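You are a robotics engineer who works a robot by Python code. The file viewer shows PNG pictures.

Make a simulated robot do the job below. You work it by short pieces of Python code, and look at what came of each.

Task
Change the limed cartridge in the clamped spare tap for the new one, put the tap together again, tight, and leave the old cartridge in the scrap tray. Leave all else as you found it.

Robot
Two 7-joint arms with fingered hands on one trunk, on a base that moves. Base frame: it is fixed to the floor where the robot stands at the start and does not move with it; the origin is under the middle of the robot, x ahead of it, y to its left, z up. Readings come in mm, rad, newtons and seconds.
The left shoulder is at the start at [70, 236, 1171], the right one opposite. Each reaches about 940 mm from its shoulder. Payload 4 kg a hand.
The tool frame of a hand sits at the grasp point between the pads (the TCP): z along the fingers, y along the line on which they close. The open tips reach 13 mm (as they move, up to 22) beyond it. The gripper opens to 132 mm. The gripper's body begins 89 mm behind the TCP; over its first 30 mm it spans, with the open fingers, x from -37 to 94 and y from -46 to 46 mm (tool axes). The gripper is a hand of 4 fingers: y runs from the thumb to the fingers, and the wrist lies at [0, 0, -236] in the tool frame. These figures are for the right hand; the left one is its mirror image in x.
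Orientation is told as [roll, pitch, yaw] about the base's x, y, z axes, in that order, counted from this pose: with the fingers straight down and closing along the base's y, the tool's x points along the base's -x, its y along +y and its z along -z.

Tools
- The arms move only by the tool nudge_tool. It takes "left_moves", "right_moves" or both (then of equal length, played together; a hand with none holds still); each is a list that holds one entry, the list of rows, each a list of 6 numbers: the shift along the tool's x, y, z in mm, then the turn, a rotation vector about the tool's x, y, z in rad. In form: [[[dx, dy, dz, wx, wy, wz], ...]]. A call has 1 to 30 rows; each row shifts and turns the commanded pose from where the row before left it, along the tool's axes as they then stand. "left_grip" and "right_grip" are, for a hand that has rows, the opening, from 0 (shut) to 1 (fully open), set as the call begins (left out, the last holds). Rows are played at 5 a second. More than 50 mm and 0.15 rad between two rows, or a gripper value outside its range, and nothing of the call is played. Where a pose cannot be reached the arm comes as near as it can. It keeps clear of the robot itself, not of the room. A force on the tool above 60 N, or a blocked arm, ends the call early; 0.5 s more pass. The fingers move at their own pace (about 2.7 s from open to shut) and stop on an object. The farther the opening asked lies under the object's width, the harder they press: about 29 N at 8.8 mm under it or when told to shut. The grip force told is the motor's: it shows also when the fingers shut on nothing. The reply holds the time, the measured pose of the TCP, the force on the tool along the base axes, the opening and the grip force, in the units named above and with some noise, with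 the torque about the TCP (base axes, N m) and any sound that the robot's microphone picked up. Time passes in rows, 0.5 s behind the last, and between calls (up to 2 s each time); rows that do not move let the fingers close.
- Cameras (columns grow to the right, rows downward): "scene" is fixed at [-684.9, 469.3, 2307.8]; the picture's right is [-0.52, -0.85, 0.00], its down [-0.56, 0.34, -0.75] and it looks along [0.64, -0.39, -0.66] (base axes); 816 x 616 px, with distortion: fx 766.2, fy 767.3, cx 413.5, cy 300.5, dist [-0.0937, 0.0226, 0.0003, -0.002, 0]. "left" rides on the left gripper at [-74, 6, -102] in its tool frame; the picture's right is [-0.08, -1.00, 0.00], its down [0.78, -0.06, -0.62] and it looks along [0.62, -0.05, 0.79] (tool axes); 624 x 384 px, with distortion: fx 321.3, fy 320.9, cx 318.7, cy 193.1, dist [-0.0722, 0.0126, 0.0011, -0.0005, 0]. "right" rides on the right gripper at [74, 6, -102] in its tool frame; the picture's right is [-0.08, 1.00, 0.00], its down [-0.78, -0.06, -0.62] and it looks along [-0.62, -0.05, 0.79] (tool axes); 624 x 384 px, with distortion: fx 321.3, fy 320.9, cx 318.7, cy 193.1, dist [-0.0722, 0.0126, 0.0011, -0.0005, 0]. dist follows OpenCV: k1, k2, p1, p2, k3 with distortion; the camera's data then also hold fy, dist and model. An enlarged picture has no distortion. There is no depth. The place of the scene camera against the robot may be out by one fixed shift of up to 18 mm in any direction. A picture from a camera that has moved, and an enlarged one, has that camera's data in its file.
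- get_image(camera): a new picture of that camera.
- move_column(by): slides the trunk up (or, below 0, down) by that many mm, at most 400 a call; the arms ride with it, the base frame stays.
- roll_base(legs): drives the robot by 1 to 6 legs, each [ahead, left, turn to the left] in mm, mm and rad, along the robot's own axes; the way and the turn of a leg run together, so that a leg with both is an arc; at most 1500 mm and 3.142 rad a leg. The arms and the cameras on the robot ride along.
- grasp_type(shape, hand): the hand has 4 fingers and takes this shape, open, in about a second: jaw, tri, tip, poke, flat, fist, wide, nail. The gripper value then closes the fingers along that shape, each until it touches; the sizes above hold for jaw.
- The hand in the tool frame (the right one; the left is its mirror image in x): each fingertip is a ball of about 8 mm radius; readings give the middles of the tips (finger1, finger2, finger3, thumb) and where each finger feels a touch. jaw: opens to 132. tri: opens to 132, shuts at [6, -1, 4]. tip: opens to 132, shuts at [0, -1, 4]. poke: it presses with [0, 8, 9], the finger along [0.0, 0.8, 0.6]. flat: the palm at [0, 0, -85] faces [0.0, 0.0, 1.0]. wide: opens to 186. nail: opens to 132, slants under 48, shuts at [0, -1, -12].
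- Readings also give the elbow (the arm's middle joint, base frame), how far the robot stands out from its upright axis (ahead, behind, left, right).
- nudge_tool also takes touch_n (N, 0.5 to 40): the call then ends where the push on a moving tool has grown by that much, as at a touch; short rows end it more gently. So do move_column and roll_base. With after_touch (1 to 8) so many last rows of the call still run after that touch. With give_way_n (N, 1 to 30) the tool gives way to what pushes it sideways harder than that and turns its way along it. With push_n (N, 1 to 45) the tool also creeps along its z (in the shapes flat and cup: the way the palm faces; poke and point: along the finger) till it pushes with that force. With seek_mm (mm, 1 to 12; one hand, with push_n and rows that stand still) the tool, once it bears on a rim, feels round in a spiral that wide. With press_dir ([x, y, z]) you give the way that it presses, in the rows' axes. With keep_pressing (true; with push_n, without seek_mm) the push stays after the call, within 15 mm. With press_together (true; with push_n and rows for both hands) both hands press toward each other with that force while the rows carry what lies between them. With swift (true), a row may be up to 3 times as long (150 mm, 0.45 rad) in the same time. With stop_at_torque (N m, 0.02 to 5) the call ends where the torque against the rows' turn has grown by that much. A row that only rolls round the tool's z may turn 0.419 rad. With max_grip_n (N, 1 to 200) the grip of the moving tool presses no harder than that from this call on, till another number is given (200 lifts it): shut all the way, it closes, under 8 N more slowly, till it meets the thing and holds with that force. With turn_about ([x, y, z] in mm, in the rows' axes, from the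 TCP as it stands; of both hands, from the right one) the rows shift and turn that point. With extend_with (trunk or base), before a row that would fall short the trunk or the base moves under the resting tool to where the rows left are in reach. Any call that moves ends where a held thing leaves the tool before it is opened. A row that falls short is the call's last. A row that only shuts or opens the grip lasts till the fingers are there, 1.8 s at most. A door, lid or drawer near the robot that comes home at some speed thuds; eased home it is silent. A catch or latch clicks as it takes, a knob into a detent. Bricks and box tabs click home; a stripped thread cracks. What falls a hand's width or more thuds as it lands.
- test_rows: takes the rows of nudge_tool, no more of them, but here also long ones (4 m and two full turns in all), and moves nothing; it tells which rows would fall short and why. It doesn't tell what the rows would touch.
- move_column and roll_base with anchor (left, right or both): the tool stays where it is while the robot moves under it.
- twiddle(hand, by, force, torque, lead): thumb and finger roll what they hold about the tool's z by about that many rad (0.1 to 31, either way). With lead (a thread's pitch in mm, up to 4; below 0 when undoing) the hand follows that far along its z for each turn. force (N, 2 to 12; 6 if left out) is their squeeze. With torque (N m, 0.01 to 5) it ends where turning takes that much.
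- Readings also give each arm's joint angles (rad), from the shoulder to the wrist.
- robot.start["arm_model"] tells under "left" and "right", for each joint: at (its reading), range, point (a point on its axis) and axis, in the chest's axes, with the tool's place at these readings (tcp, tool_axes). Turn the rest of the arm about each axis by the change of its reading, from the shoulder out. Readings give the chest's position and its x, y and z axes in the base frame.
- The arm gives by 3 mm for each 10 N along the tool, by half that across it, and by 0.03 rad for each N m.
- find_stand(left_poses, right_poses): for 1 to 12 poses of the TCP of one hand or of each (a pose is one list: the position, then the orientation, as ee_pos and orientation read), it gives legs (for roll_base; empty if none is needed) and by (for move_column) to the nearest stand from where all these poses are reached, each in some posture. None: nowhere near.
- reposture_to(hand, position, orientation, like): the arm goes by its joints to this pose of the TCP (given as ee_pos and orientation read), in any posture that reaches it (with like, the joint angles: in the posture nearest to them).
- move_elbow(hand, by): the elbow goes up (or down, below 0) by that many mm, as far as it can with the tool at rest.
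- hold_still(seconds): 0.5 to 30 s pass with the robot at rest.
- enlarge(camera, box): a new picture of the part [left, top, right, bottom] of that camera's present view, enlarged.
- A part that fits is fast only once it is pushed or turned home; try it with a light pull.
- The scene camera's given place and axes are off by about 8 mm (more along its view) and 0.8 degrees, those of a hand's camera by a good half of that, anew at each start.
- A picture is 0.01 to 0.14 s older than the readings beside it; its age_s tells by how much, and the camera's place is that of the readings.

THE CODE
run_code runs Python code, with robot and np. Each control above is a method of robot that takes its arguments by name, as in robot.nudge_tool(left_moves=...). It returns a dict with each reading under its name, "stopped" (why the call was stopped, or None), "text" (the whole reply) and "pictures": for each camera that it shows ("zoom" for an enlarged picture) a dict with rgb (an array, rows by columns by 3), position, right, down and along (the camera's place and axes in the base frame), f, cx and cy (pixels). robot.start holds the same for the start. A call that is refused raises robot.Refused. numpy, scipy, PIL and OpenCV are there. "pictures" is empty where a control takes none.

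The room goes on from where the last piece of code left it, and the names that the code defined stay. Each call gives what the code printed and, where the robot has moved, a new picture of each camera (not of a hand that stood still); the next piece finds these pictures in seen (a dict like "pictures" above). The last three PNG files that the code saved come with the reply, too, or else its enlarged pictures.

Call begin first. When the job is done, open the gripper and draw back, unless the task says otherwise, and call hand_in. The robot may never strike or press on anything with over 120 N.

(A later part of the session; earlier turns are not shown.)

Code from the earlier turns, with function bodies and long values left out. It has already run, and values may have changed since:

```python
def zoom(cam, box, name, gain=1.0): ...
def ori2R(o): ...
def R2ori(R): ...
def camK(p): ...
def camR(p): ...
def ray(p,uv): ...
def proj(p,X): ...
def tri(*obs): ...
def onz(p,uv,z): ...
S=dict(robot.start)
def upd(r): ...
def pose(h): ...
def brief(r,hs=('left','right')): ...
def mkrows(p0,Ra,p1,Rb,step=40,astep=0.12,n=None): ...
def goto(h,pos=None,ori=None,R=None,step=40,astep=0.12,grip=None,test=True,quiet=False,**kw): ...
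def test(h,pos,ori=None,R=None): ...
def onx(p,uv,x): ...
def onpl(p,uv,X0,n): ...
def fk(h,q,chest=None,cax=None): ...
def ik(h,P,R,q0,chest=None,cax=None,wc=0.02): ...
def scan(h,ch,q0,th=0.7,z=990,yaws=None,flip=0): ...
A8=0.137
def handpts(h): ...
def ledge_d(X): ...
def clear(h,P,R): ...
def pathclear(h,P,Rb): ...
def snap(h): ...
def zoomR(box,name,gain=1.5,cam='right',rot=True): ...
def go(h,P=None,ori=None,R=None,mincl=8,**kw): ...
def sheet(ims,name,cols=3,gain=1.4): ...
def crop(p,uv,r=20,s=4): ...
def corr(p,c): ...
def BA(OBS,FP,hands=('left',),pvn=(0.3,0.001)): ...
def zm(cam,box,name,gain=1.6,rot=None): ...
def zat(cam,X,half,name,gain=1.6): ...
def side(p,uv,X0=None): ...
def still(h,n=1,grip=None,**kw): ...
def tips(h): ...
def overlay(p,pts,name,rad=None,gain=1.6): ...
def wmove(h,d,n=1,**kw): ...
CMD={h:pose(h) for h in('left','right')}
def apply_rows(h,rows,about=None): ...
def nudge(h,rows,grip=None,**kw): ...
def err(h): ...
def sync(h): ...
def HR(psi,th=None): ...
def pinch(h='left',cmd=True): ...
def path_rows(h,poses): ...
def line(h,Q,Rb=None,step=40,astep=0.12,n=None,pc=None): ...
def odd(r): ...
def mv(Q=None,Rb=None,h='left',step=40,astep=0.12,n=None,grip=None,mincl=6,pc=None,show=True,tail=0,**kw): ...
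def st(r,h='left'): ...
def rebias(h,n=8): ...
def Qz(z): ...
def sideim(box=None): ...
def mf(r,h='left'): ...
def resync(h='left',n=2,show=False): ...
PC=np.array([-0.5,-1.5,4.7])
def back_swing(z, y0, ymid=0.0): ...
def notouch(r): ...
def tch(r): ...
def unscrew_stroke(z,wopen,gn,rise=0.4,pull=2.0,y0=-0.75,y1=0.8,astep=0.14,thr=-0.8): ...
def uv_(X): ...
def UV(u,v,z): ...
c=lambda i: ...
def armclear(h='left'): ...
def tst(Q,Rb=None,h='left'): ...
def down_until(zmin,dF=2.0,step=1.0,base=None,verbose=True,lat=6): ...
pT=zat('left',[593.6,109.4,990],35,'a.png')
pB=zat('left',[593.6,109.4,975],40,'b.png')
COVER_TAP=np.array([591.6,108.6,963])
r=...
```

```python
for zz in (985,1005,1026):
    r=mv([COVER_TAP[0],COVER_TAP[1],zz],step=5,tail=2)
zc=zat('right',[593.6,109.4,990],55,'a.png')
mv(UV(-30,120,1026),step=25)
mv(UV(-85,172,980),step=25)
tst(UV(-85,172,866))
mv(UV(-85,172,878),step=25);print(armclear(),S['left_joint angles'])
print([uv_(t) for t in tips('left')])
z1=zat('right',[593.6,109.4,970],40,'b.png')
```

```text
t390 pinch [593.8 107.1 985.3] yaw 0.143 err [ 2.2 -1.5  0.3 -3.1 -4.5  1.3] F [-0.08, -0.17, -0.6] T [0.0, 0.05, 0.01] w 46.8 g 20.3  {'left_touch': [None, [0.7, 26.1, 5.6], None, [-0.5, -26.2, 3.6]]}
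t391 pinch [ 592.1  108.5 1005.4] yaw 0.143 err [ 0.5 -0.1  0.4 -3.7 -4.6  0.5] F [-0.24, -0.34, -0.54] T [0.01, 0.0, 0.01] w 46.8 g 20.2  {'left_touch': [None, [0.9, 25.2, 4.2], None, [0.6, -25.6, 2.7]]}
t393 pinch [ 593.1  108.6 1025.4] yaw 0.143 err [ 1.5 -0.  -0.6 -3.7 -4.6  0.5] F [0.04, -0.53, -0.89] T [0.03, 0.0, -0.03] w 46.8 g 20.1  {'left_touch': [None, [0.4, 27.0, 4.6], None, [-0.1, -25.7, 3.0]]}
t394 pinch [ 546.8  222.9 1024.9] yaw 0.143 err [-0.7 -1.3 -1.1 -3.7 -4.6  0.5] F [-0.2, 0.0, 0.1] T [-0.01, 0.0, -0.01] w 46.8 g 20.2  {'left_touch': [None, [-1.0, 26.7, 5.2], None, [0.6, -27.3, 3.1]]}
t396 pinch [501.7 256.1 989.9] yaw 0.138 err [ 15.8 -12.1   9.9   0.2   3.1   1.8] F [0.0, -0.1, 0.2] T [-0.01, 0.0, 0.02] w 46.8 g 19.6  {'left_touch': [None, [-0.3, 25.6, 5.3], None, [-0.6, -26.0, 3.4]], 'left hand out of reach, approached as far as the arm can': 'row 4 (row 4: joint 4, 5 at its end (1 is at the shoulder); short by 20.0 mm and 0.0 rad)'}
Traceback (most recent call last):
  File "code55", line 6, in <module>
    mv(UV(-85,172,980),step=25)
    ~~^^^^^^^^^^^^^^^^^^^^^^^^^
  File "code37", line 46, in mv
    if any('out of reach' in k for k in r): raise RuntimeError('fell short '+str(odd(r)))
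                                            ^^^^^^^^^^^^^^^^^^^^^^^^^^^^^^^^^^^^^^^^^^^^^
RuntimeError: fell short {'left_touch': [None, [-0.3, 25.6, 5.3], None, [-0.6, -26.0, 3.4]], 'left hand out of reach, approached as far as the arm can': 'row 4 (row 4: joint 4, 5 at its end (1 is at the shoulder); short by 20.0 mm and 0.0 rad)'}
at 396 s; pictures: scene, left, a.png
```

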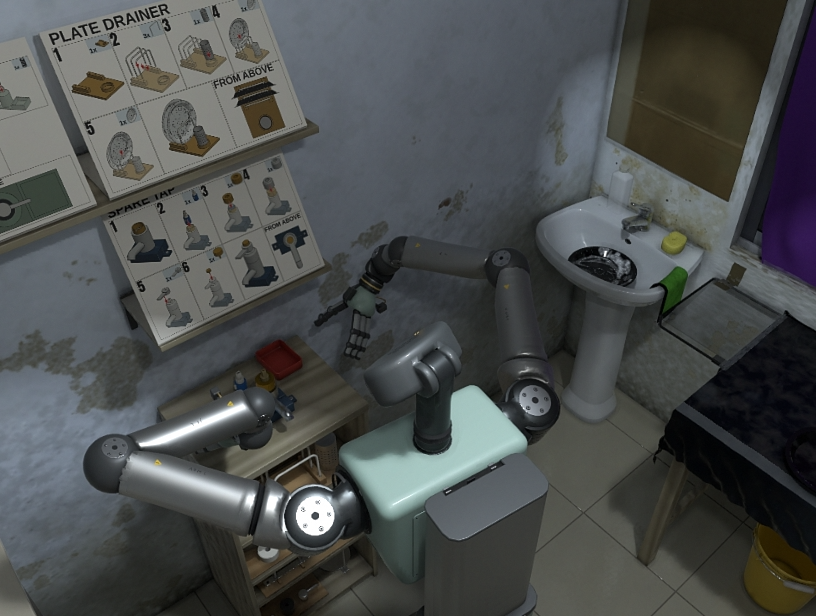

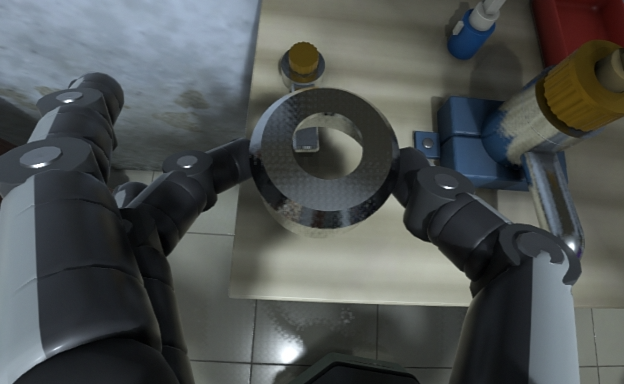

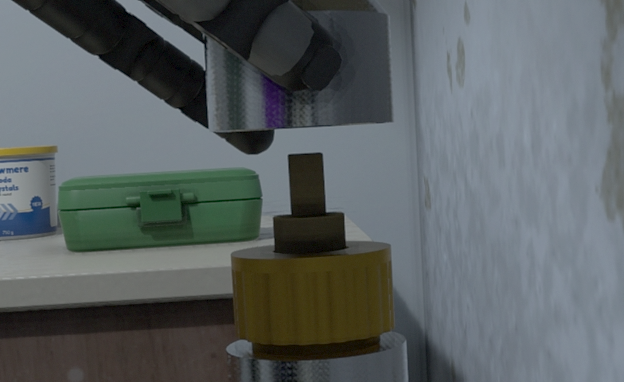

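```python
r=still('left',2);resync('left',1,True)
q=np.array(S['left_joint angles']);print(q)
for u in(-85,-65,140):
  for dy in(-0.4,0,0.3):
    Rb=HR(A8+dy,0.9);P=UV(u,172,868)-Rb@PC
    qq,e,m=ik('left',P,Rb,q,wc=0.2);print(u,dy,qq,round(e,2),round(m,2))
tst(UV(-70,172,930));tst(UV(-75,172,868))
```

```text
bias [ 15.9 -12.    9.9] [0.2 3.1 1.8]
[ 2.077  0.92  -1.974  2.519 -1.464 -0.71  -1.405]
-85 -0.4 [ 2.047  1.405 -2.566  2.388 -0.2   -0.675 -3.002] 0.35 0.0
-85 0 [ 1.392  1.11  -1.719  2.418 -1.145 -1.166 -1.914] 0.01 0.1
-85 0.3 [ 2.031  0.198 -2.566  2.348 -1.387 -0.794 -0.491] 0.01 0.0
-65 -0.4 [ 1.98   1.375 -2.493  2.333 -0.185 -0.642 -3.002] 0.06 0.0
-65 0 [ 1.282  1.138 -1.588  2.363 -1.035 -1.138 -2.098] 0.0 0.15
-65 0.3 [ 2.045  0.249 -2.566  2.291 -1.312 -0.796 -0.634] 0.01 0.0
140 -0.4 [ 1.604  1.015 -1.968  1.646 -0.331 -0.291 -2.916] 0.0 0.09
140 0 [ 1.519  0.895 -1.806  1.691 -0.62  -0.732 -2.499] 0.0 0.5
140 0.3 [ 1.455  0.71  -1.662  1.57  -1.037 -0.937 -2.044] 0.0 0.43
every row is in reach
every row is in reach
at 396 s; pictures: scene
```

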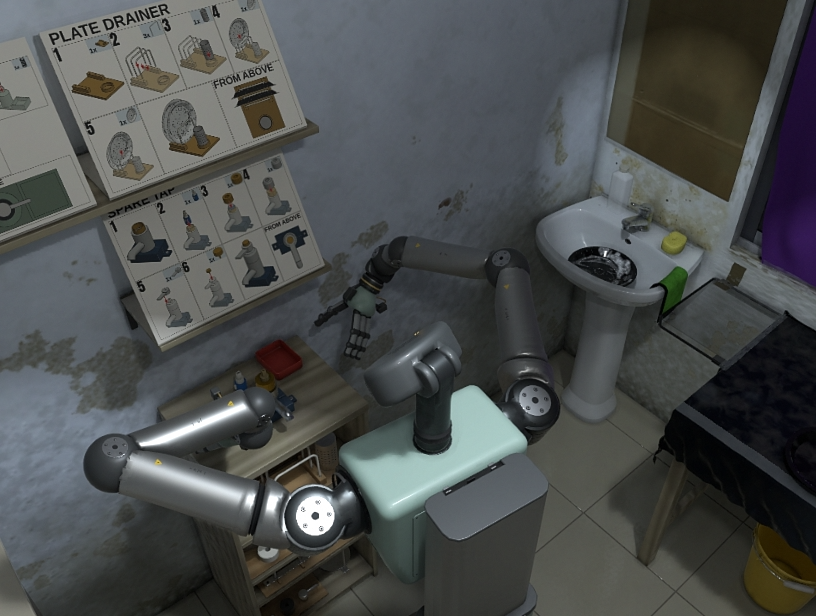

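```python
mv(UV(-60,165,950),HR(A8,0.9),step=20);resync('left',1,True)
mv(UV(-70,172,910),HR(A8,0.9),step=20)
mv(UV(-75,172,885),HR(A8,0.9),step=15);resync('left',2,True)
mv(UV(-75,172,874),HR(A8,0.9),step=15)
print([uv_(t) for t in tips('left')],S['left_joint angles'])
r,hit=down_until(860,dF=1.5);st(r)
z1=zat('right',UV(-75,172,870),45,'b.png')
```

```text
t398 pinch [510.9 263.6 948.4] yaw 0.144 err [-0.8 -1.  -1.6 -5.4 -1.8 -0.1] F [-0.4, 0.1, -0.1] T [-0.01, 0.0, -0.02] w 46.7 g 20.1  {'left_touch': [None, [-0.3, 26.5, 5.3], None, [0.5, -25.3, 2.6]]}
bias [-0.8 -1.  -1.6] [-5.4 -1.8 -0.1]
t399 pinch [499.5 272.6 911.2] yaw 0.135 err [-1.3  2.3  1.2  3.5 -7.6  1.1] F [0.2, 0.5, -0.6] T [-0.02, -0.04, 0.0] w 46.7 g 20.0  {'left_touch': [None, [0.5, 25.7, 5.1], None, [-0.3, -25.9, 3.2]]}
t400 pinch [496.1 272.  884.8] yaw 0.134 err [ 0.2  2.4 -0.2  4.8 -7.4  1.7] F [-0.2, 0.4, -0.6] T [0.02, 0.01, 0.0] w 46.7 g 20.0  {'left_touch': [None, [0.0, 25.4, 4.9], None, [-0.1, -27.0, 2.6]]}
bias [-0.5  2.4  0.5] [ 4.1 -7.5  1.4]
t400 pinch [496.6 270.6 872.9] yaw 0.137 err [ 0.8  1.  -1.   1.5  7.3  3.1] F [-0.5, -0.2, -0.5] T [-0.05, -0.01, -0.02] w 46.7 g 20.3  {'left_touch': [None, [-0.5, 26.2, 4.6], None, [-0.3, -27.0, 3.3]]}
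[array([-61.5, 253.4, 890.3]), array([-73.6, 205.5, 872.4]), array([-89.6, 252.3, 855.4]), array([-75.5, 141.5, 873.3])] [1.834, 0.993, -2.185, 2.417, -1.056, -1.08, -1.752]
F0 [-0.02 -0.05 -0.6 ] [(np.float64(873.0), [-0.3, 0.1, -0.1]), (np.float64(872.0), [-0.1, -0.4, -0.5]), (np.float64(871.0), [0.2, -0.1, -0.2]), (np.float64(870.0), [0.3, -0.2, -0.6]), (np.float64(869.0), [0.3, 0.3, -0.7]), (np.float64(868.0), [-0.2, -0.4, -0.3]), (np.float64(867.0), [-0.2, 0.2, 1.6])] 
t407 pinch [497.1 268.  868.6] yaw 0.138 err [ 1.2 -1.6  1.6 -0.5  4.   1. ] F [-0.24, 0.25, 1.63] T [0.0, 0.0, 0.01] w 46.7 g 20.1  {'left_touch': [None, [-0.2, 25.5, 4.6], None, [0.0, -26.3, 2.9]]}
at 407 s; pictures: scene, left, b.png
```

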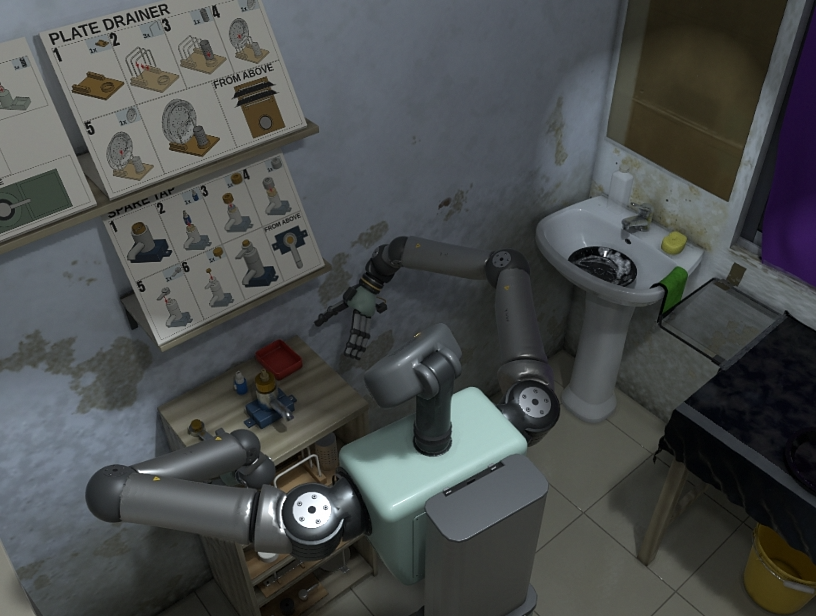

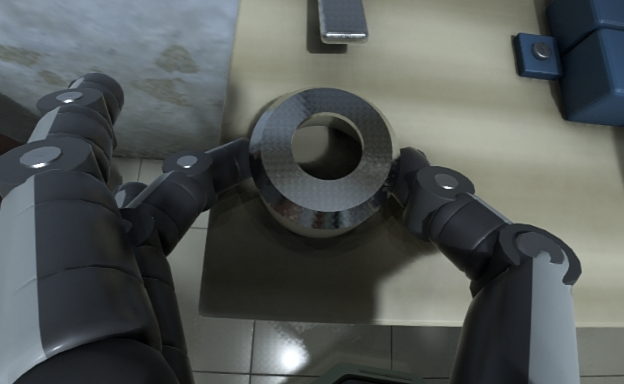

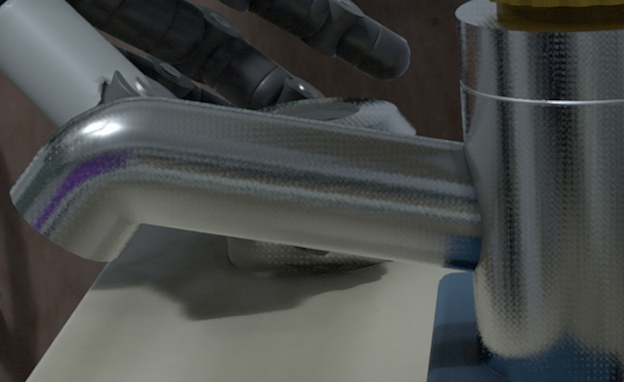

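```python
mv(UV(-75,172,867.8),tail=1,show=False)
r=still('left',2,grip=68/132);st(r)
COVER_PARK=UV(-75,172,867.8);pCov=zat('left',UV(-75,172,885),40,'a.png')
mv(UV(-70,172,915),step=12);resync('left',2,True)
mv(UV(-40,150,975),HR(A8,0.85),step=25)
mv(UV(-10,100,1022),HR(A8,0.8),step=25)
mv(Qz(1022),HR(A8,0.8),step=25,grip=62/132);resync('left',3,True)
pT=zat('left',[593.6,109.4,975],35,'b.png')
z1=zat('right',[593.6,109.4,970],40,'c.png')
```

```text
t410 pinch [496.7 268.7 869.4] yaw 0.135 err [ 0.9 -0.8  1.7 -0.9  6.9 -2. ] F [-0.06, 0.01, -0.09] T [0.01, 0.01, -0.02] w 67.4 g 0.0  
t411 pinch [499.6 270.3 917.2] yaw 0.135 err [-1.1  0.1  2.3 -0.9  6.9 -2. ] F [0.8, -0.8, 0.7] T [0.02, 0.01, 0.03] w 67.3 g 0.1  
bias [-0.1 -0.3  2. ] [-0.9  6.9 -2. ]
t412 pinch [532.  250.6 975.4] yaw 0.132 err [-1.5 -2.   0.4  4.6 -4.4 -0.5] F [-0.5, -0.3, -0.7] T [-0.01, -0.02, 0.01] w 67.3 g 0.0  
t414 pinch [ 570.1  207.6 1021.5] yaw 0.139 err [ 0.1  0.5 -0.5 -1.8 -2.3 -0.2] F [-0.4, -0.2, -0.3] T [0.0, 0.01, 0.01] w 67.3 g 0.0  
t415 pinch [ 592.6  109.5 1020.5] yaw 0.139 err [-0.4  0.1 -1.5 -1.8 -2.3 -0.2] F [-0.8, -0.5, -0.7] T [-0.01, 0.02, 0.0] w 61.5 g 0.0  
bias [-0.6 -0.4 -0.6] [ 0.3 -3.  -0.3]
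at 415 s; pictures: scene, left, a.png, b.png, c.png
```

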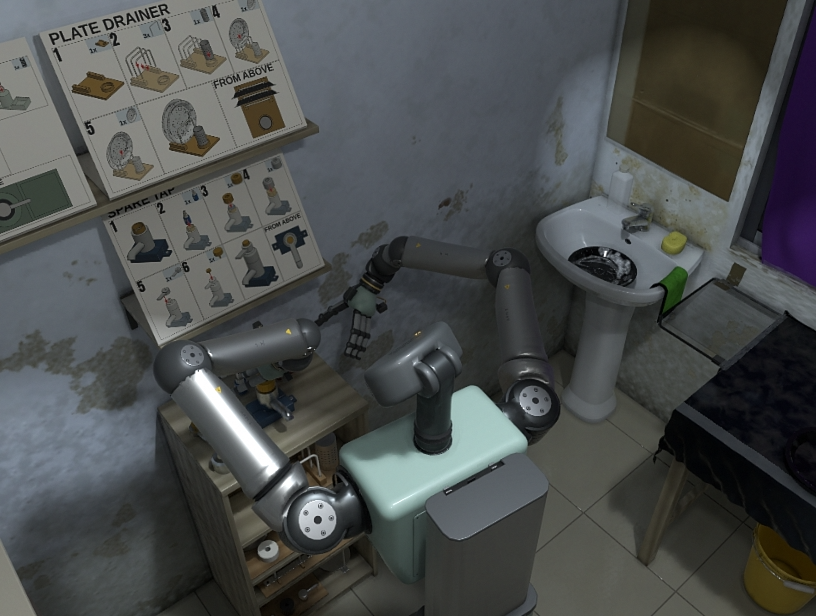

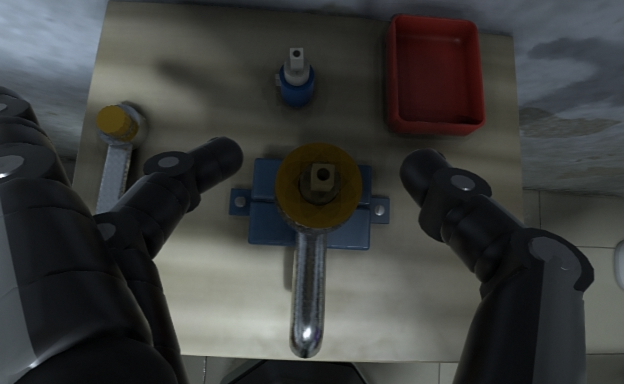

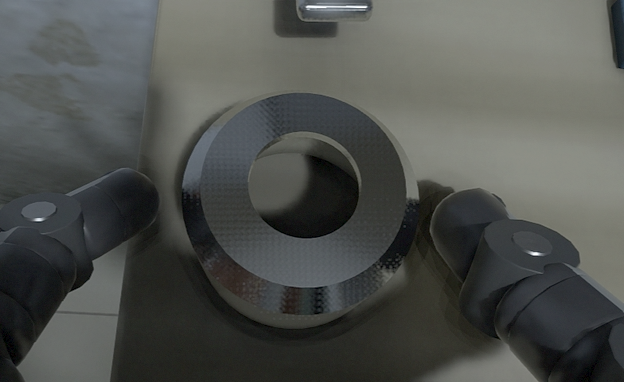

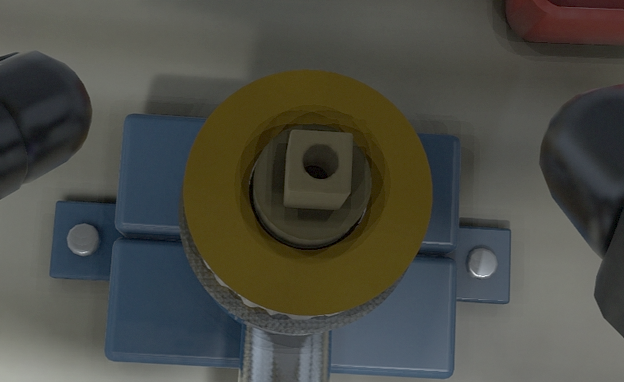

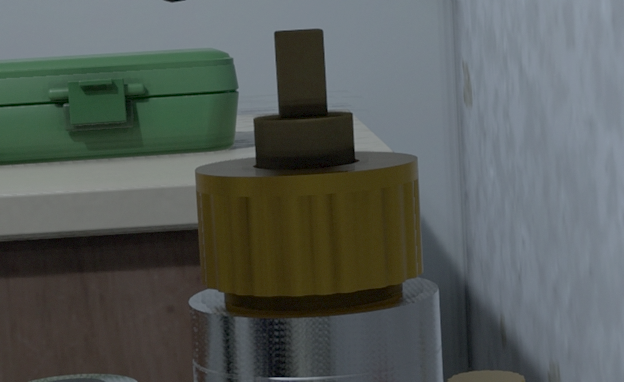

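```python
for nm,uv in [('stem TL',(275,31)),('stem TR',(323,29)),('collar TL',(254,120)),('collar TR',(352,114)),('nut TL',(196,171)),('nut TR',(417,157)),('nut BL',(202,281)),('nut BR',(423,270)),('body TL',(189,301)),('body TR',(438,287)),('neck L',(225,303)),('neck R',(402,297))]: print(nm,side(z1,uv))
BOXN=[262,163,392,244]
ims=[sideim(BOXN)]
AXC=np.array([592.6,109.2]);ZN=961.5
mv(Qz(ZN),HR(A8-0.2),step=12);resync('left',1)
mv(Qz(ZN),HR(A8-0.75),astep=0.145)
r=still('left',5,grip=0.0,max_grip_n=200);st(r)
ims.append(sideim(BOXN))
for y in (-0.70,-0.65,-0.6,-0.5):
    r=mv(Qz(ZN),HR(A8+y),astep=0.025,tail=2)
ims.append(sideim(BOXN));sheet(ims,'a.png',cols=3,gain=1.6)
```

```text
stem TL [  -5.6 1003.3]
stem TR [   4.4 1003.1]
collar TL [-11.1 985.1]
collar TR [  9.4 985.1]
nut TL [-23.9 975.1]
nut TR [ 22.5 975.3]
nut BL [-24.2 951.7]
nut BR [ 22.6 951.3]
body TL [-27.2 947.6]
body TR [ 25.5 947.5]
neck L [-19.6 946.8]
neck R [ 17.8 945.8]
t417 pinch [591.8 110.8 960.7] yaw -0.062 err [-0.8  1.6 -0.8  4.7 -2.3  6. ] F [0.1, 0.6, -0.8] T [0.0, -0.02, 0.01] w 61.5 g 0.0  
t418 pinch [594.1 108.  962.2] yaw -0.610 err [ 1.6 -1.2  0.7 -7.4  7.6 -7.7] F [-0.8, 0.2, 0.6] T [-0.03, 0.03, 0.02] w 61.5 g 0.0  
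t420 pinch [595.  107.6 960.7] yaw -0.603 err [ 2.5 -1.6 -0.8 -7.5  8.8 -1.5] F [-0.23, -1.29, -0.01] T [0.03, -0.04, 0.07] w 40.2 g 29.1  {'left_touch': [None, [0.0, 21.3, 5.0], None, [-0.4, -24.9, 3.4]]}
t421 pinch [594.9 107.4 960.6] yaw -0.564 err [ 2.3 -1.8 -0.9 -5.4  5.8 -8.9] F [-0.97, -0.81, -0.18] T [0.01, -0.01, -0.12] w 40.2 g 28.8  {'left_touch': [None, [0.2, 22.3, 5.0], None, [0.1, -25.3, 2.7]]}
t422 pinch [594.9 107.3 960.7] yaw -0.514 err [ 2.3 -1.8 -0.8 -7.4 -0.4 -7.5] F [-0.59, -0.17, -0.36] T [0.04, -0.05, -0.16] w 40.1 g 28.8  {'left_touch': [None, [0.2, 22.4, 4.8], None, [0.6, -24.2, 3.1]]}
t423 pinch [593.6 107.7 961.9] yaw -0.470 err [  1.1  -1.5   0.4  -5.5  -1.7 -11.3] F [-0.31, -0.98, 0.13] T [0.02, -0.06, -0.18] w 40.4 g 28.8  {'left_touch': [None, [0.2, 21.8, 5.0], None, [0.0, -23.8, 3.4]]}
t425 pinch [593.7 107.9 961.9] yaw -0.367 err [ 1.1 -1.3  0.4 -0.  -0.  -4. ] F [-1.18, -0.74, -0.04] T [0.01, -0.03, -0.11] w 40.4 g 29.3  {'left_touch': [None, [-0.1, 21.9, 4.8], None, [-0.2, -24.5, 3.4]]}
at 425 s; pictures: scene, left, a.png
```

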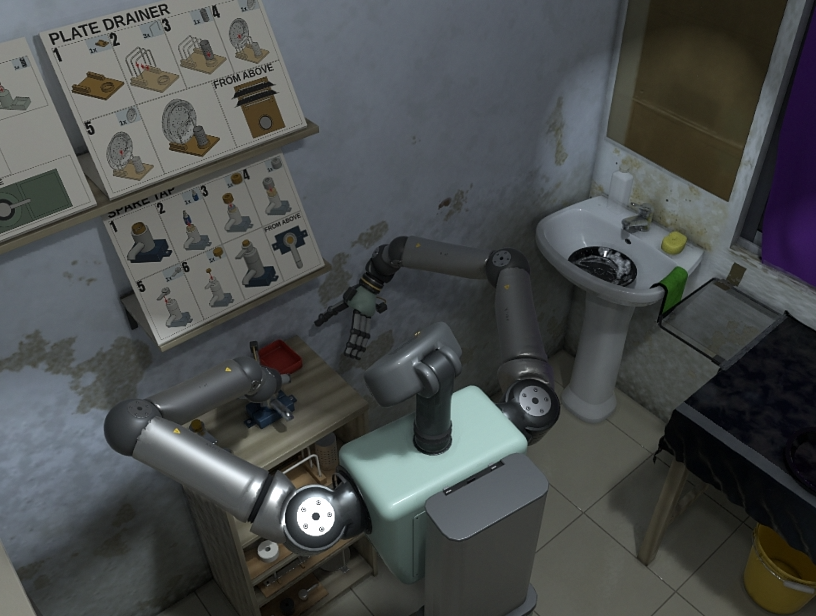

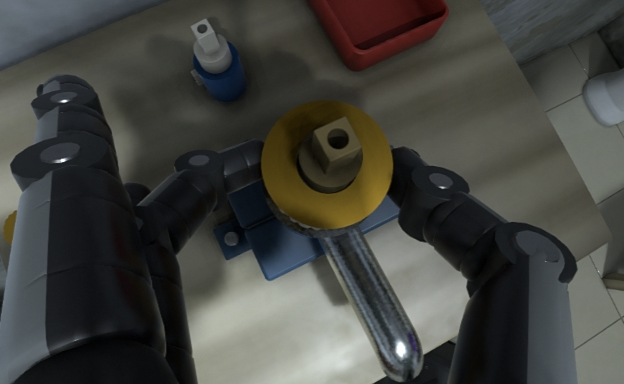

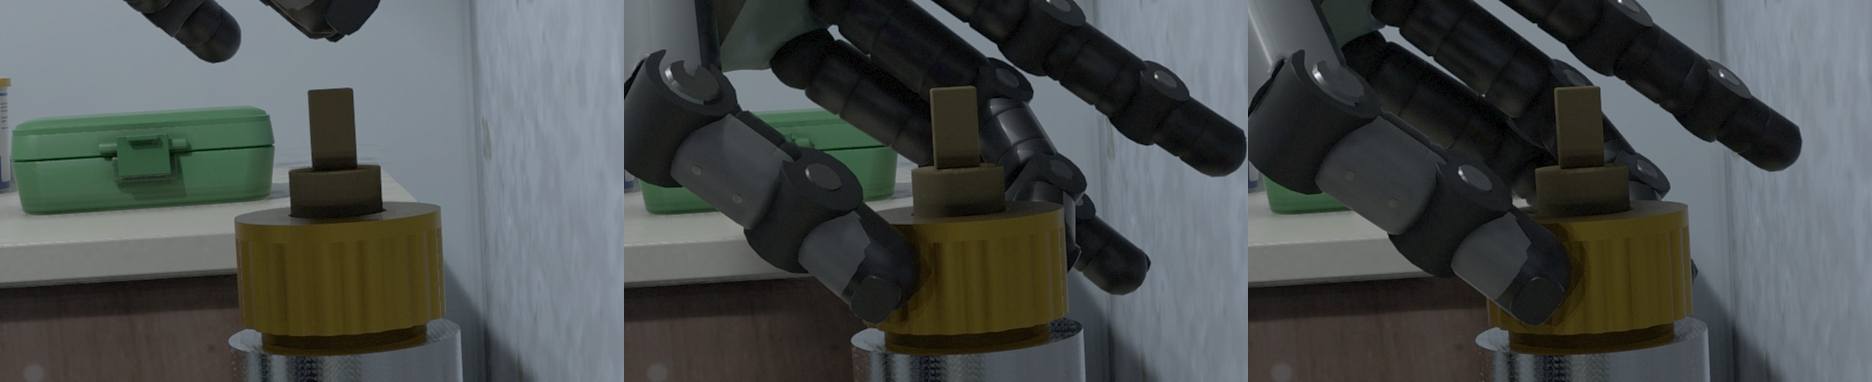

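```python
r=mv(Qz(ZN+0.5),HR(A8+0.8),astep=0.12,tail=3)
still('left',1,grip=58/132)
ims=[sideim(BOXN)];z=ZN+1.5;NN=1
for i in range(3):
    fr=unscrew_stroke(z,58,18,rise=0.6,pull=2.5,thr=-1.6);ims.append(sideim(BOXN));z+=0.5;NN+=1
    if fr:break
sheet(ims,'a.png',cols=2,gain=1.6)
```

```text
t428 pinch [595.2 108.7 961.8] yaw 0.948 err [ 2.6 -0.5 -0.2 -2.4 -1.7  8.1] F [-1.65, 4.32, 0.38] T [0.03, 0.04, -0.03] w 39.4 g 29.2  {'left_touch': [None, [0.9, 22.8, 5.5], None, [0.3, -23.7, 2.7]]}
w 40.3 touch [[-0.4, 20.1, 4.5], [-0.2, -25.9, 3.4]] F1 [-1.04  1.43  0.31] T1 [0.04, 0.05, -0.02] Fpull [-1.94  1.9  -3.58]  
w 41.9 touch [[-0.3, 22.2, 4.3], [0.0, -23.4, 3.0]] F1 [2.86 3.29 0.08] T1 [0.05, 0.01, -0.06] Fpull [ 2.47  2.64 -3.98]  
w 40.5 touch [[0.2, 22.0, 4.4], [-1.0, -24.1, 3.3]] F1 [ 1.63  3.04 -0.22] T1 [0.04, 0.04, -0.02] Fpull [ 1.15  3.74 -2.48]
at 472 s; pictures: scene, left, a.png
```

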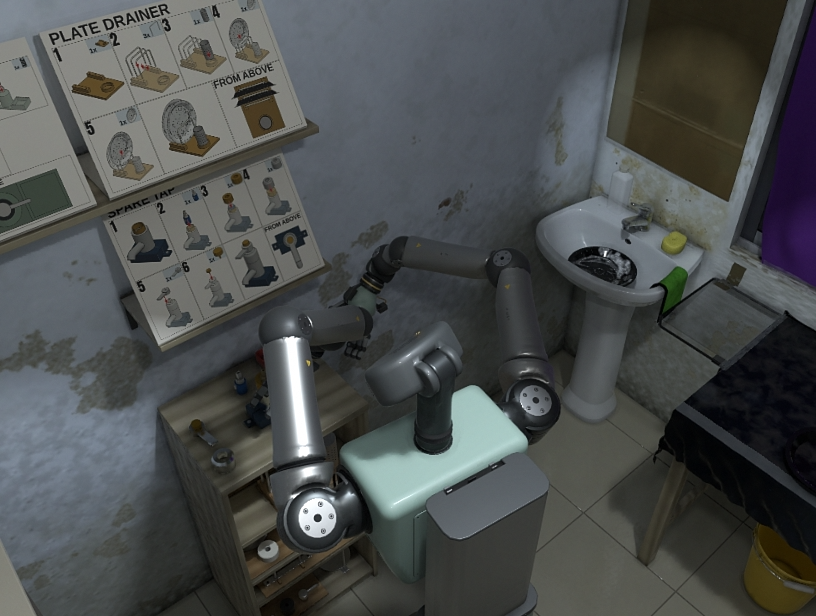

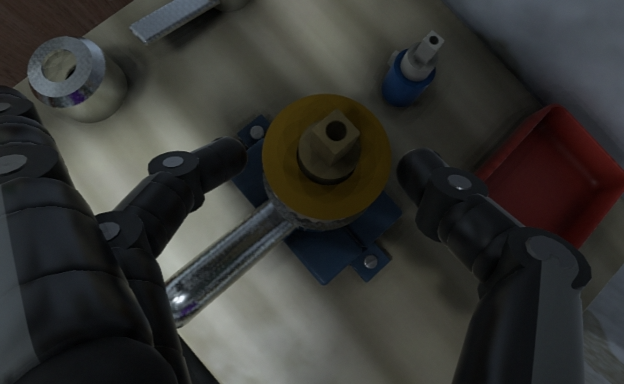

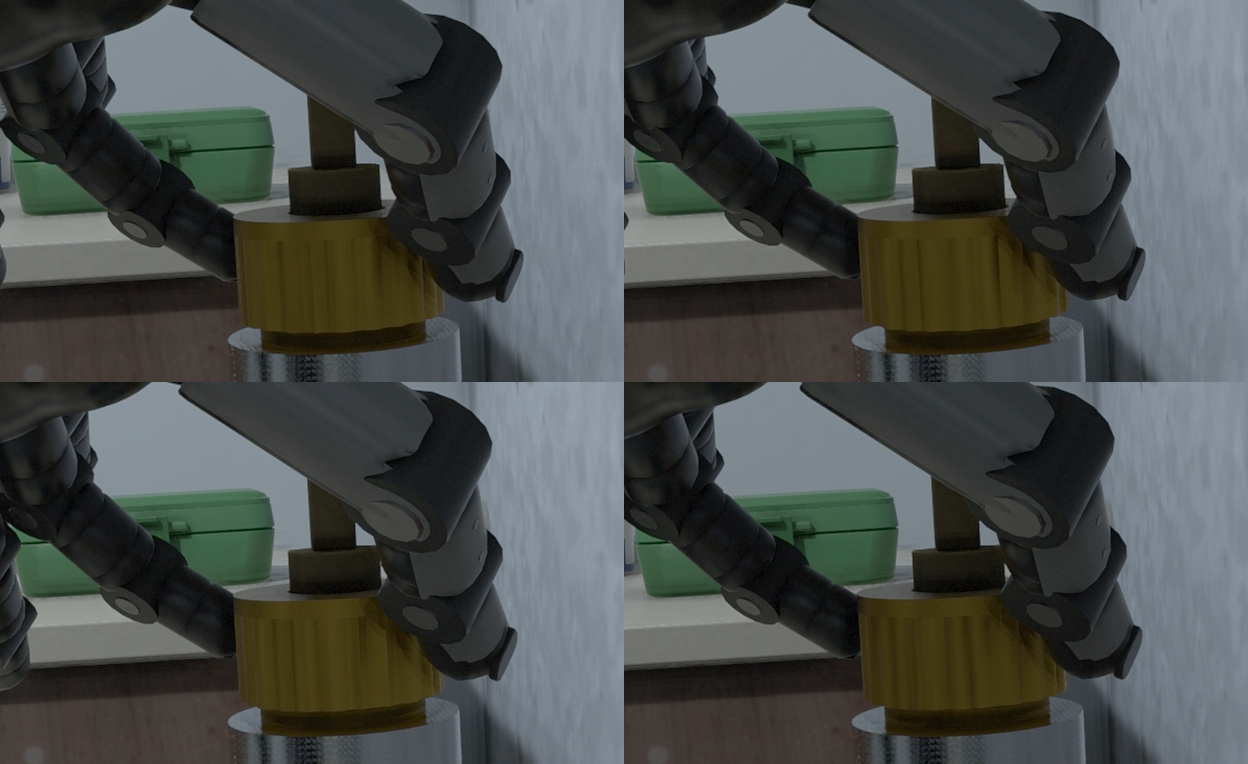

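```python
ims=[]
for i in range(8):
    fr=unscrew_stroke(z,58,18,rise=0.6,pull=2.5,thr=-1.8);ims.append(sideim(BOXN));z+=0.5;NN+=1
    if fr:break
print(NN,z,pinch())
sheet(ims[-4:],'a.png',cols=2,gain=1.6)
```

```text
w 41.3 touch [[0.1, 21.6, 5.3], [-0.6, -23.7, 2.9]] F1 [4.43 1.14 0.35] T1 [0.03, 0.02, -0.04] Fpull [ 5.38  0.79 -3.68]  
w 41.1 touch [[0.6, 21.4, 4.3], [-1.6, -26.5, 4.3]] F1 [0.31 1.82 0.01] T1 [0.02, 0.06, -0.01] Fpull [ 0.07  0.29 -6.26]  
w 41.6 touch [[-0.6, 22.0, 3.7], [-0.8, -23.3, 4.2]] F1 [ 2.71  0.2  -0.22] T1 [0.01, 0.0, -0.04] Fpull [ 2.93  1.   -3.36]  
w 41.1 touch [[0.2, 22.1, 4.5], [-1.0, -24.2, 2.8]] F1 [ 2.94  1.27 -1.22] T1 [0.03, 0.05, -0.02] Fpull [ 3.47  2.17 -4.3 ]  
w 41.2 touch [[-0.6, 21.8, 5.1], [-0.6, -24.3, 4.1]] F1 [ 2.77  1.51 -0.63] T1 [0.02, 0.03, -0.05] Fpull [ 3.43  2.08 -4.42]  
w 41.1 touch [[0.2, 22.3, 4.1], [-1.1, -24.8, 3.5]] F1 [-0.2   0.2  -2.74] T1 [0.05, 0.08, 0.0] Fpull [-2.09  0.15 -6.64]  
w 41.1 touch [[-0.4, 21.1, 5.0], [-1.1, -25.5, 4.0]] F1 [ 1.54  3.58 -0.18] T1 [0.04, 0.05, -0.03] Fpull [ 0.52  2.92 -2.41]  
w 41.2 touch [[0.3, 22.2, 3.8], [-1.0, -26.1, 3.1]] F1 [2.81 2.02 0.34] T1 [0.06, 0.05, -0.02] Fpull [ 3.42  2.54 -3.36]  
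12 968.5 [592.6 109.2 968.6]
at 584 s; pictures: scene, left, a.png
```

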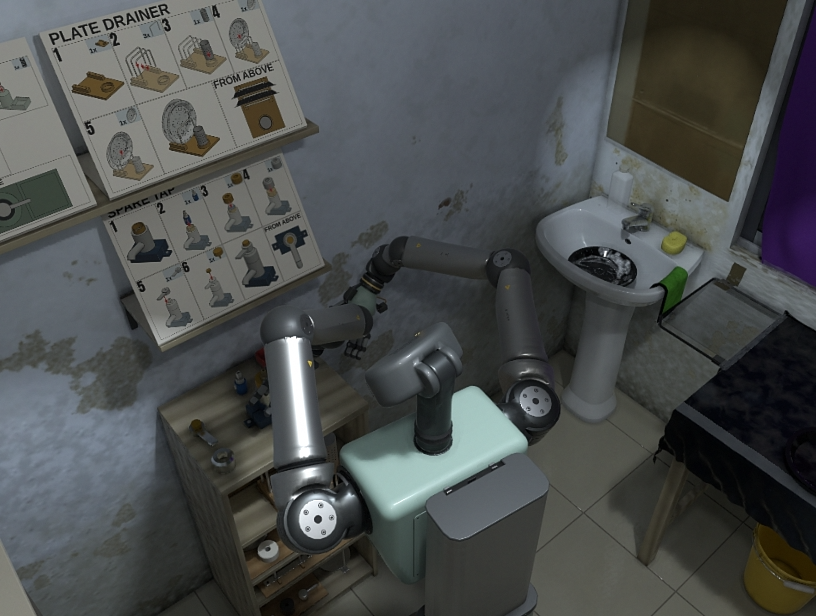

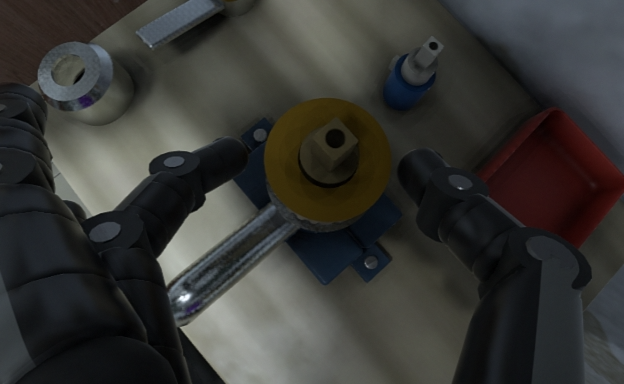

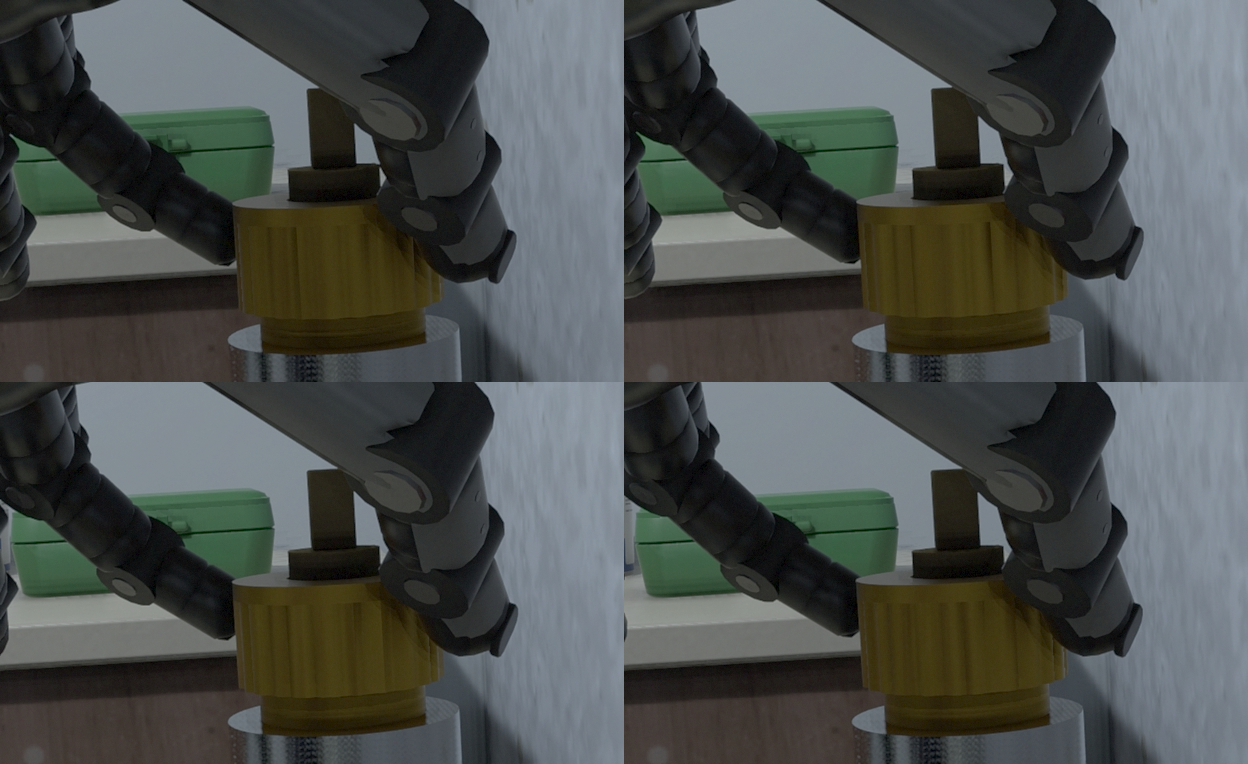

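```python
ims=[];z=967.8;AXC=np.array([592.9,109.6])
for i in range(8):
    fr=unscrew_stroke(z,58,18,rise=0.4,pull=2.5,thr=-1.8);ims.append(sideim(BOXN));z+=0.37;NN+=1
    if fr:break
print(NN,z,pinch())
sheet(ims[-4:],'a.png',cols=2,gain=1.6)
```

```text
w 41.1 touch [[0.6, 21.0, 5.4], [-0.6, -26.0, 2.4]] F1 [-4.05 -2.31 -0.12] T1 [-0.01, 0.0, -0.02] Fpull [-3.2  -1.56 -1.58]  
   more [-3.54 -2.   -2.03]
w 41.5 touch [[0.7, 21.1, 4.3], [-1.4, -26.1, 3.7]] F1 [-0.22  1.58 -0.2 ] T1 [0.03, 0.05, -0.01] Fpull [-0.22  1.57 -1.47]  
   more [ 0.07  1.06 -1.64]
FREE?
14 968.54 [592.9  109.6  972.57]
at 609 s; pictures: scene, left, a.png
```

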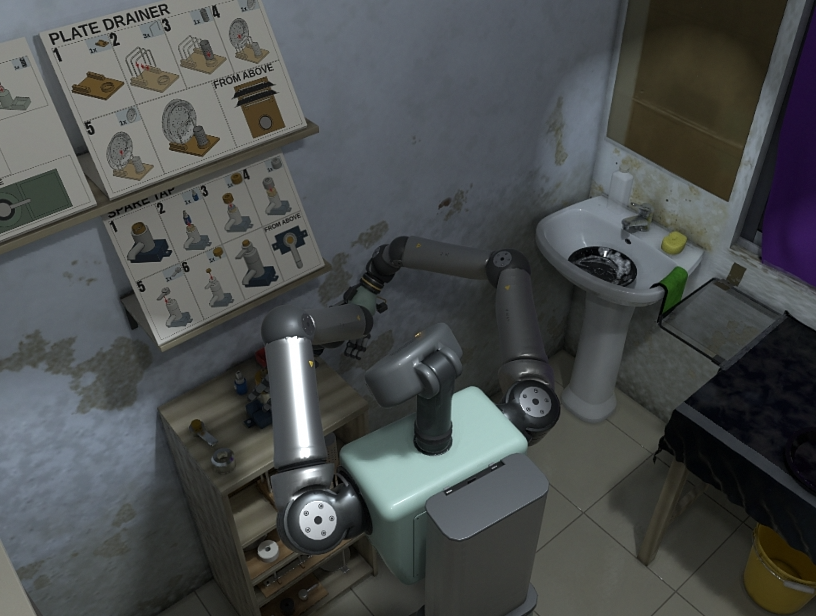

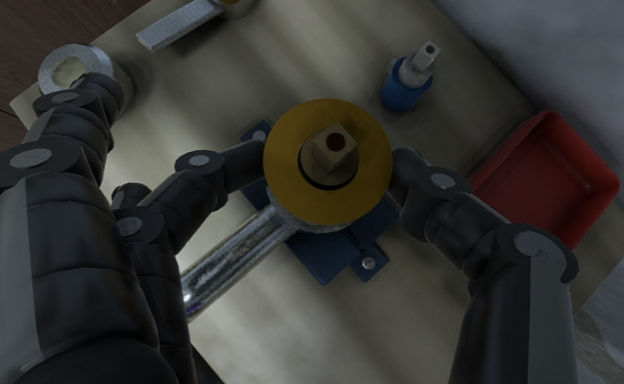

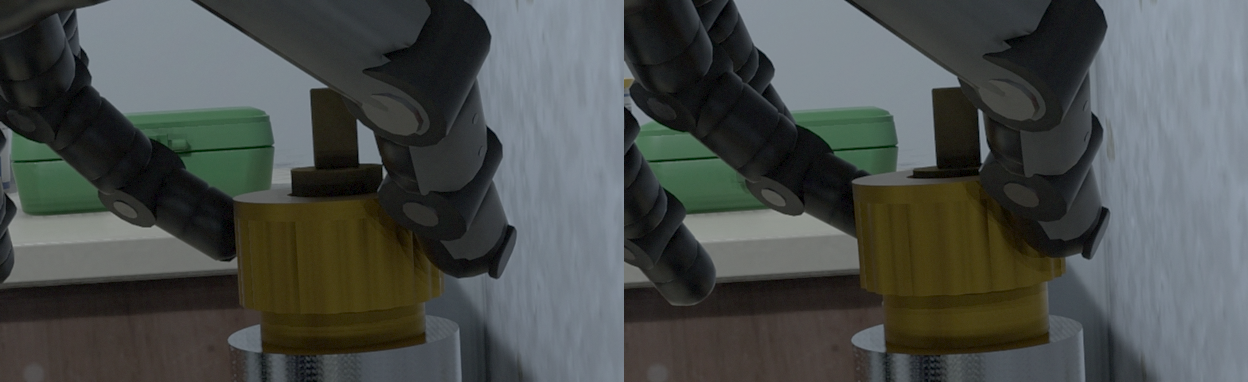

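```python
for zz in (982,995,1022):
    r=mv(Qz(zz),step=4,tail=2)
mv(Qz(1022),HR(A8),astep=0.1)
z1=zat('right',[593.6,109.4,990],50,'a.png')
mv(UV(0,120,1020),step=25)
tst(UV(60,172,960));
mv(UV(60,172,960),step=25);print(armclear())
tst(UV(138,172,900));
mv(UV(138,172,905),step=20);print(armclear(),S['left_joint angles'],clear('left',*CMD['left']))
z2=zat('right',[593.6,109.4,970],40,'b.png')
```

```text
t610 pinch [593.  107.8 980.5] yaw 0.937 err [ 0.1 -1.8 -1.5  1.6  0.5  1.4] F [0.31, -0.04, -0.84] T [0.01, -0.06, -0.03] w 41.1 g 17.7  {'left_touch': [None, [0.3, 21.5, 4.7], None, [-1.5, -25.1, 3.4]]}
t612 pinch [593.3 108.1 994. ] yaw 0.939 err [ 0.4 -1.5 -1.   1.6  0.5  3.4] F [0.39, 0.01, -0.76] T [0.02, -0.02, 0.01] w 41.1 g 17.9  {'left_touch': [None, [-0.4, 21.3, 4.1], None, [-0.9, -24.9, 3.5]]}
t614 pinch [ 592.6  109.5 1021.7] yaw 0.937 err [-0.3 -0.1 -0.3  1.6  0.5  1.4] F [-0.17, 0.5, -1.52] T [0.04, -0.01, 0.01] w 41.1 g 18.0  {'left_touch': [None, [0.3, 22.1, 4.6], None, [-0.9, -24.4, 3.0]]}
t616 pinch [ 592.3  109.5 1019.6] yaw 0.143 err [-0.6 -0.1 -2.4 -2.5 -2.4  3.1] F [0.4, -0.8, -0.8] T [-0.01, 0.0, 0.0] w 40.8 g 18.0  {'left_touch': [None, [-0.1, 22.4, 4.7], None, [-1.4, -23.9, 2.6]]}
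t617 pinch [ 575.2  226.8 1020.1] yaw 0.143 err [-2.  -1.5  0.1 -3.2 -2.5  2.4] F [0.4, -0.2, -1.6] T [0.03, -0.03, 0.01] w 40.8 g 18.9  {'left_touch': [None, [-0.5, 21.5, 4.1], None, [-1.1, -25.2, 3.4]]}
every row is in reach
t619 pinch [629.5 286.  960.1] yaw 0.141 err [-0.1 -2.   0.1 -2.2  0.7  1.8] F [0.2, 0.3, -0.6] T [0.01, -0.03, -0.03] w 40.8 g 18.0  {'left_touch': [None, [0.4, 21.2, 4.1], None, [-1.1, -24.7, 2.8]]}
64
every row is in reach
t621 pinch [707.3 298.2 903.3] yaw 0.141 err [ 0.5 -0.4 -1.7 -1.1  2.9  3.3] F [-1.9, 0.3, -0.2] T [0.01, 0.02, 0.03] w 40.8 g 18.0  {'left_touch': [None, [-0.9, 21.1, 4.2], None, [-0.4, -25.7, 3.5]]}
19 [1.911, 0.78, -2.178, 1.7, -0.745, -0.49, -2.183] (82, 48, 90)
at 621 s; pictures: scene, left, a.png, b.png
```

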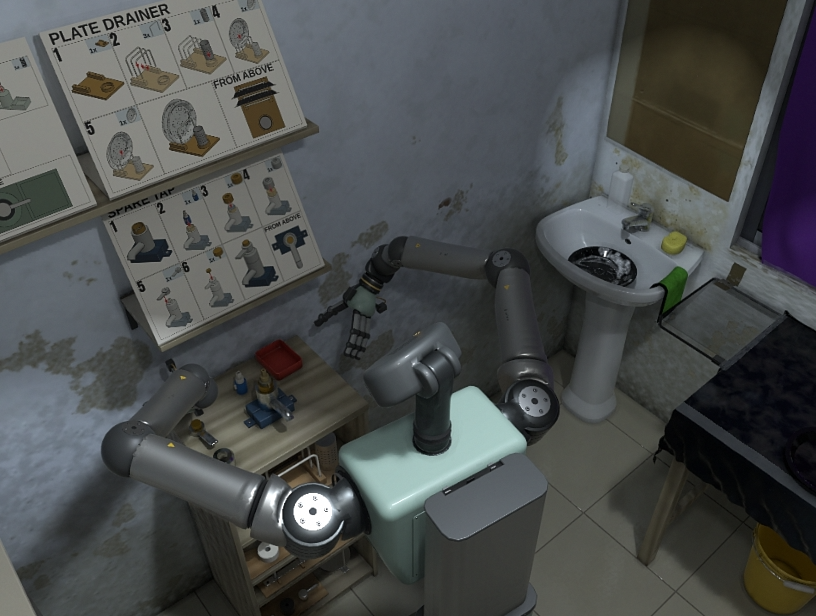

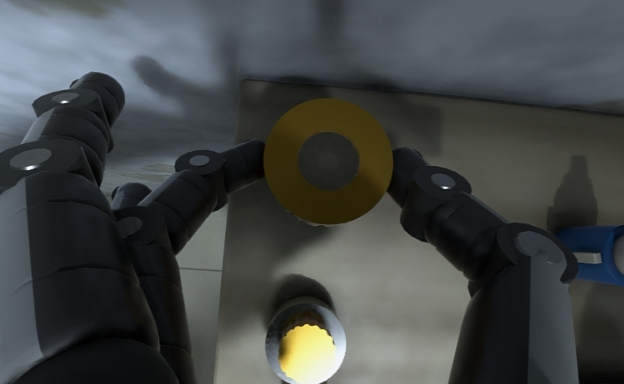

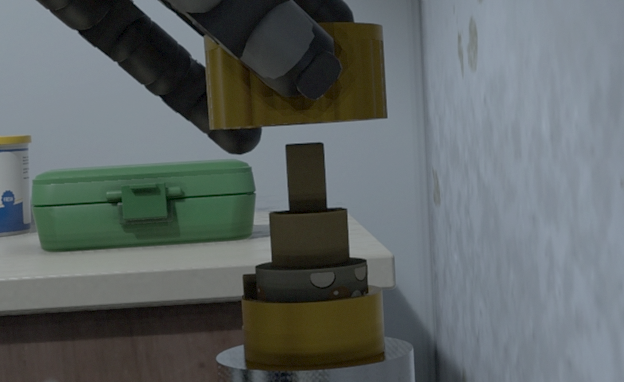

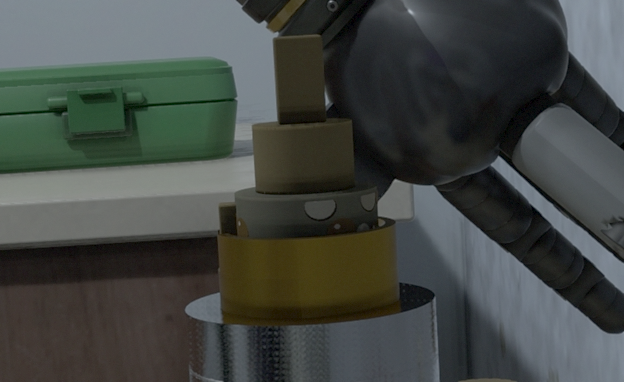

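```python
for nm,uv in [('stem TL',(274,38)),('stem TR',(322,35)),('collar TL',(253,126)),('collar TR',(352,120)),('body TL',(235,197)),('body TR',(376,189)),('neck TL',(217,233)),('neck TR',(396,221)),('lug top',(219,205)),('tap TL',(186,310)),('tap TR',(435,295))]: print(nm,side(z2,uv))
resync('left',3,True)
mv(UV(135,172,885),HR(A8),step=12)
mv(UV(135,172,871),HR(A8),step=7);print(armclear())
r,hit=down_until(858,dF=2.0);st(r)
z1=zat('right',UV(110,172,875),55,'b.png')
```

```text
stem TL [  -5.5 1002.3]
stem TR [   4.5 1002.4]
collar TL [-11.  984.4]
collar TR [  9.7 984.4]
body TL [-15.7 969.7]
body TR [ 13.9 969.6]
neck TL [-20.  962.3]
neck TR [ 17.8 962.6]
lug top [-19.2 968.2]
tap TL [-27.6 946.3]
tap TR [ 25.2 946.4]
bias [-0.5 -1.3 -0.5] [-2.2  0.4  2.5]
t622 pinch [704.  297.5 884.3] yaw 0.141 err [ 0.1 -0.7 -0.7 -2.2  0.7  1.8] F [0.0, 0.3, -0.5] T [0.01, 0.04, -0.01] w 40.8 g 18.0  {'left_touch': [None, [-1.0, 21.0, 3.8], None, [0.0, -24.2, 2.6]]}
t623 pinch [703.9 298.5 869.2] yaw 0.141 err [ 0.   0.3 -1.8 -2.2  0.7  1.8] F [0.1, 0.5, -1.4] T [0.02, 0.0, -0.01] w 40.8 g 18.4  {'left_touch': [None, [-0.6, 20.2, 4.2], None, [-1.0, -24.9, 2.9]]}
50
F0 [ 0.11  0.   -1.09] [(np.float64(870.0), [0.0, 0.2, -1.4]), (np.float64(869.0), [0.4, -0.1, -0.8]), (np.float64(868.0), [-0.0, 0.6, -0.9]), (np.float64(867.0), [0.0, -0.3, -1.0]), (np.float64(866.0), [0.4, 0.4, -1.1]), (np.float64(865.0), [-0.1, -0.1, 1.4])] 
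t629 pinch [703.8 298.1 864.6] yaw 0.140 err [-0.1 -0.1 -0.4 -0.8  0.9  2.3] F [-0.11, -0.12, 1.41] T [0.03, 0.0, 0.03] w 40.8 g 18.3  {'left_touch': [None, [0.5, 21.5, 3.3], None, [-1.2, -26.2, 3.4]]}
at 629 s; pictures: scene, left, b.png
```

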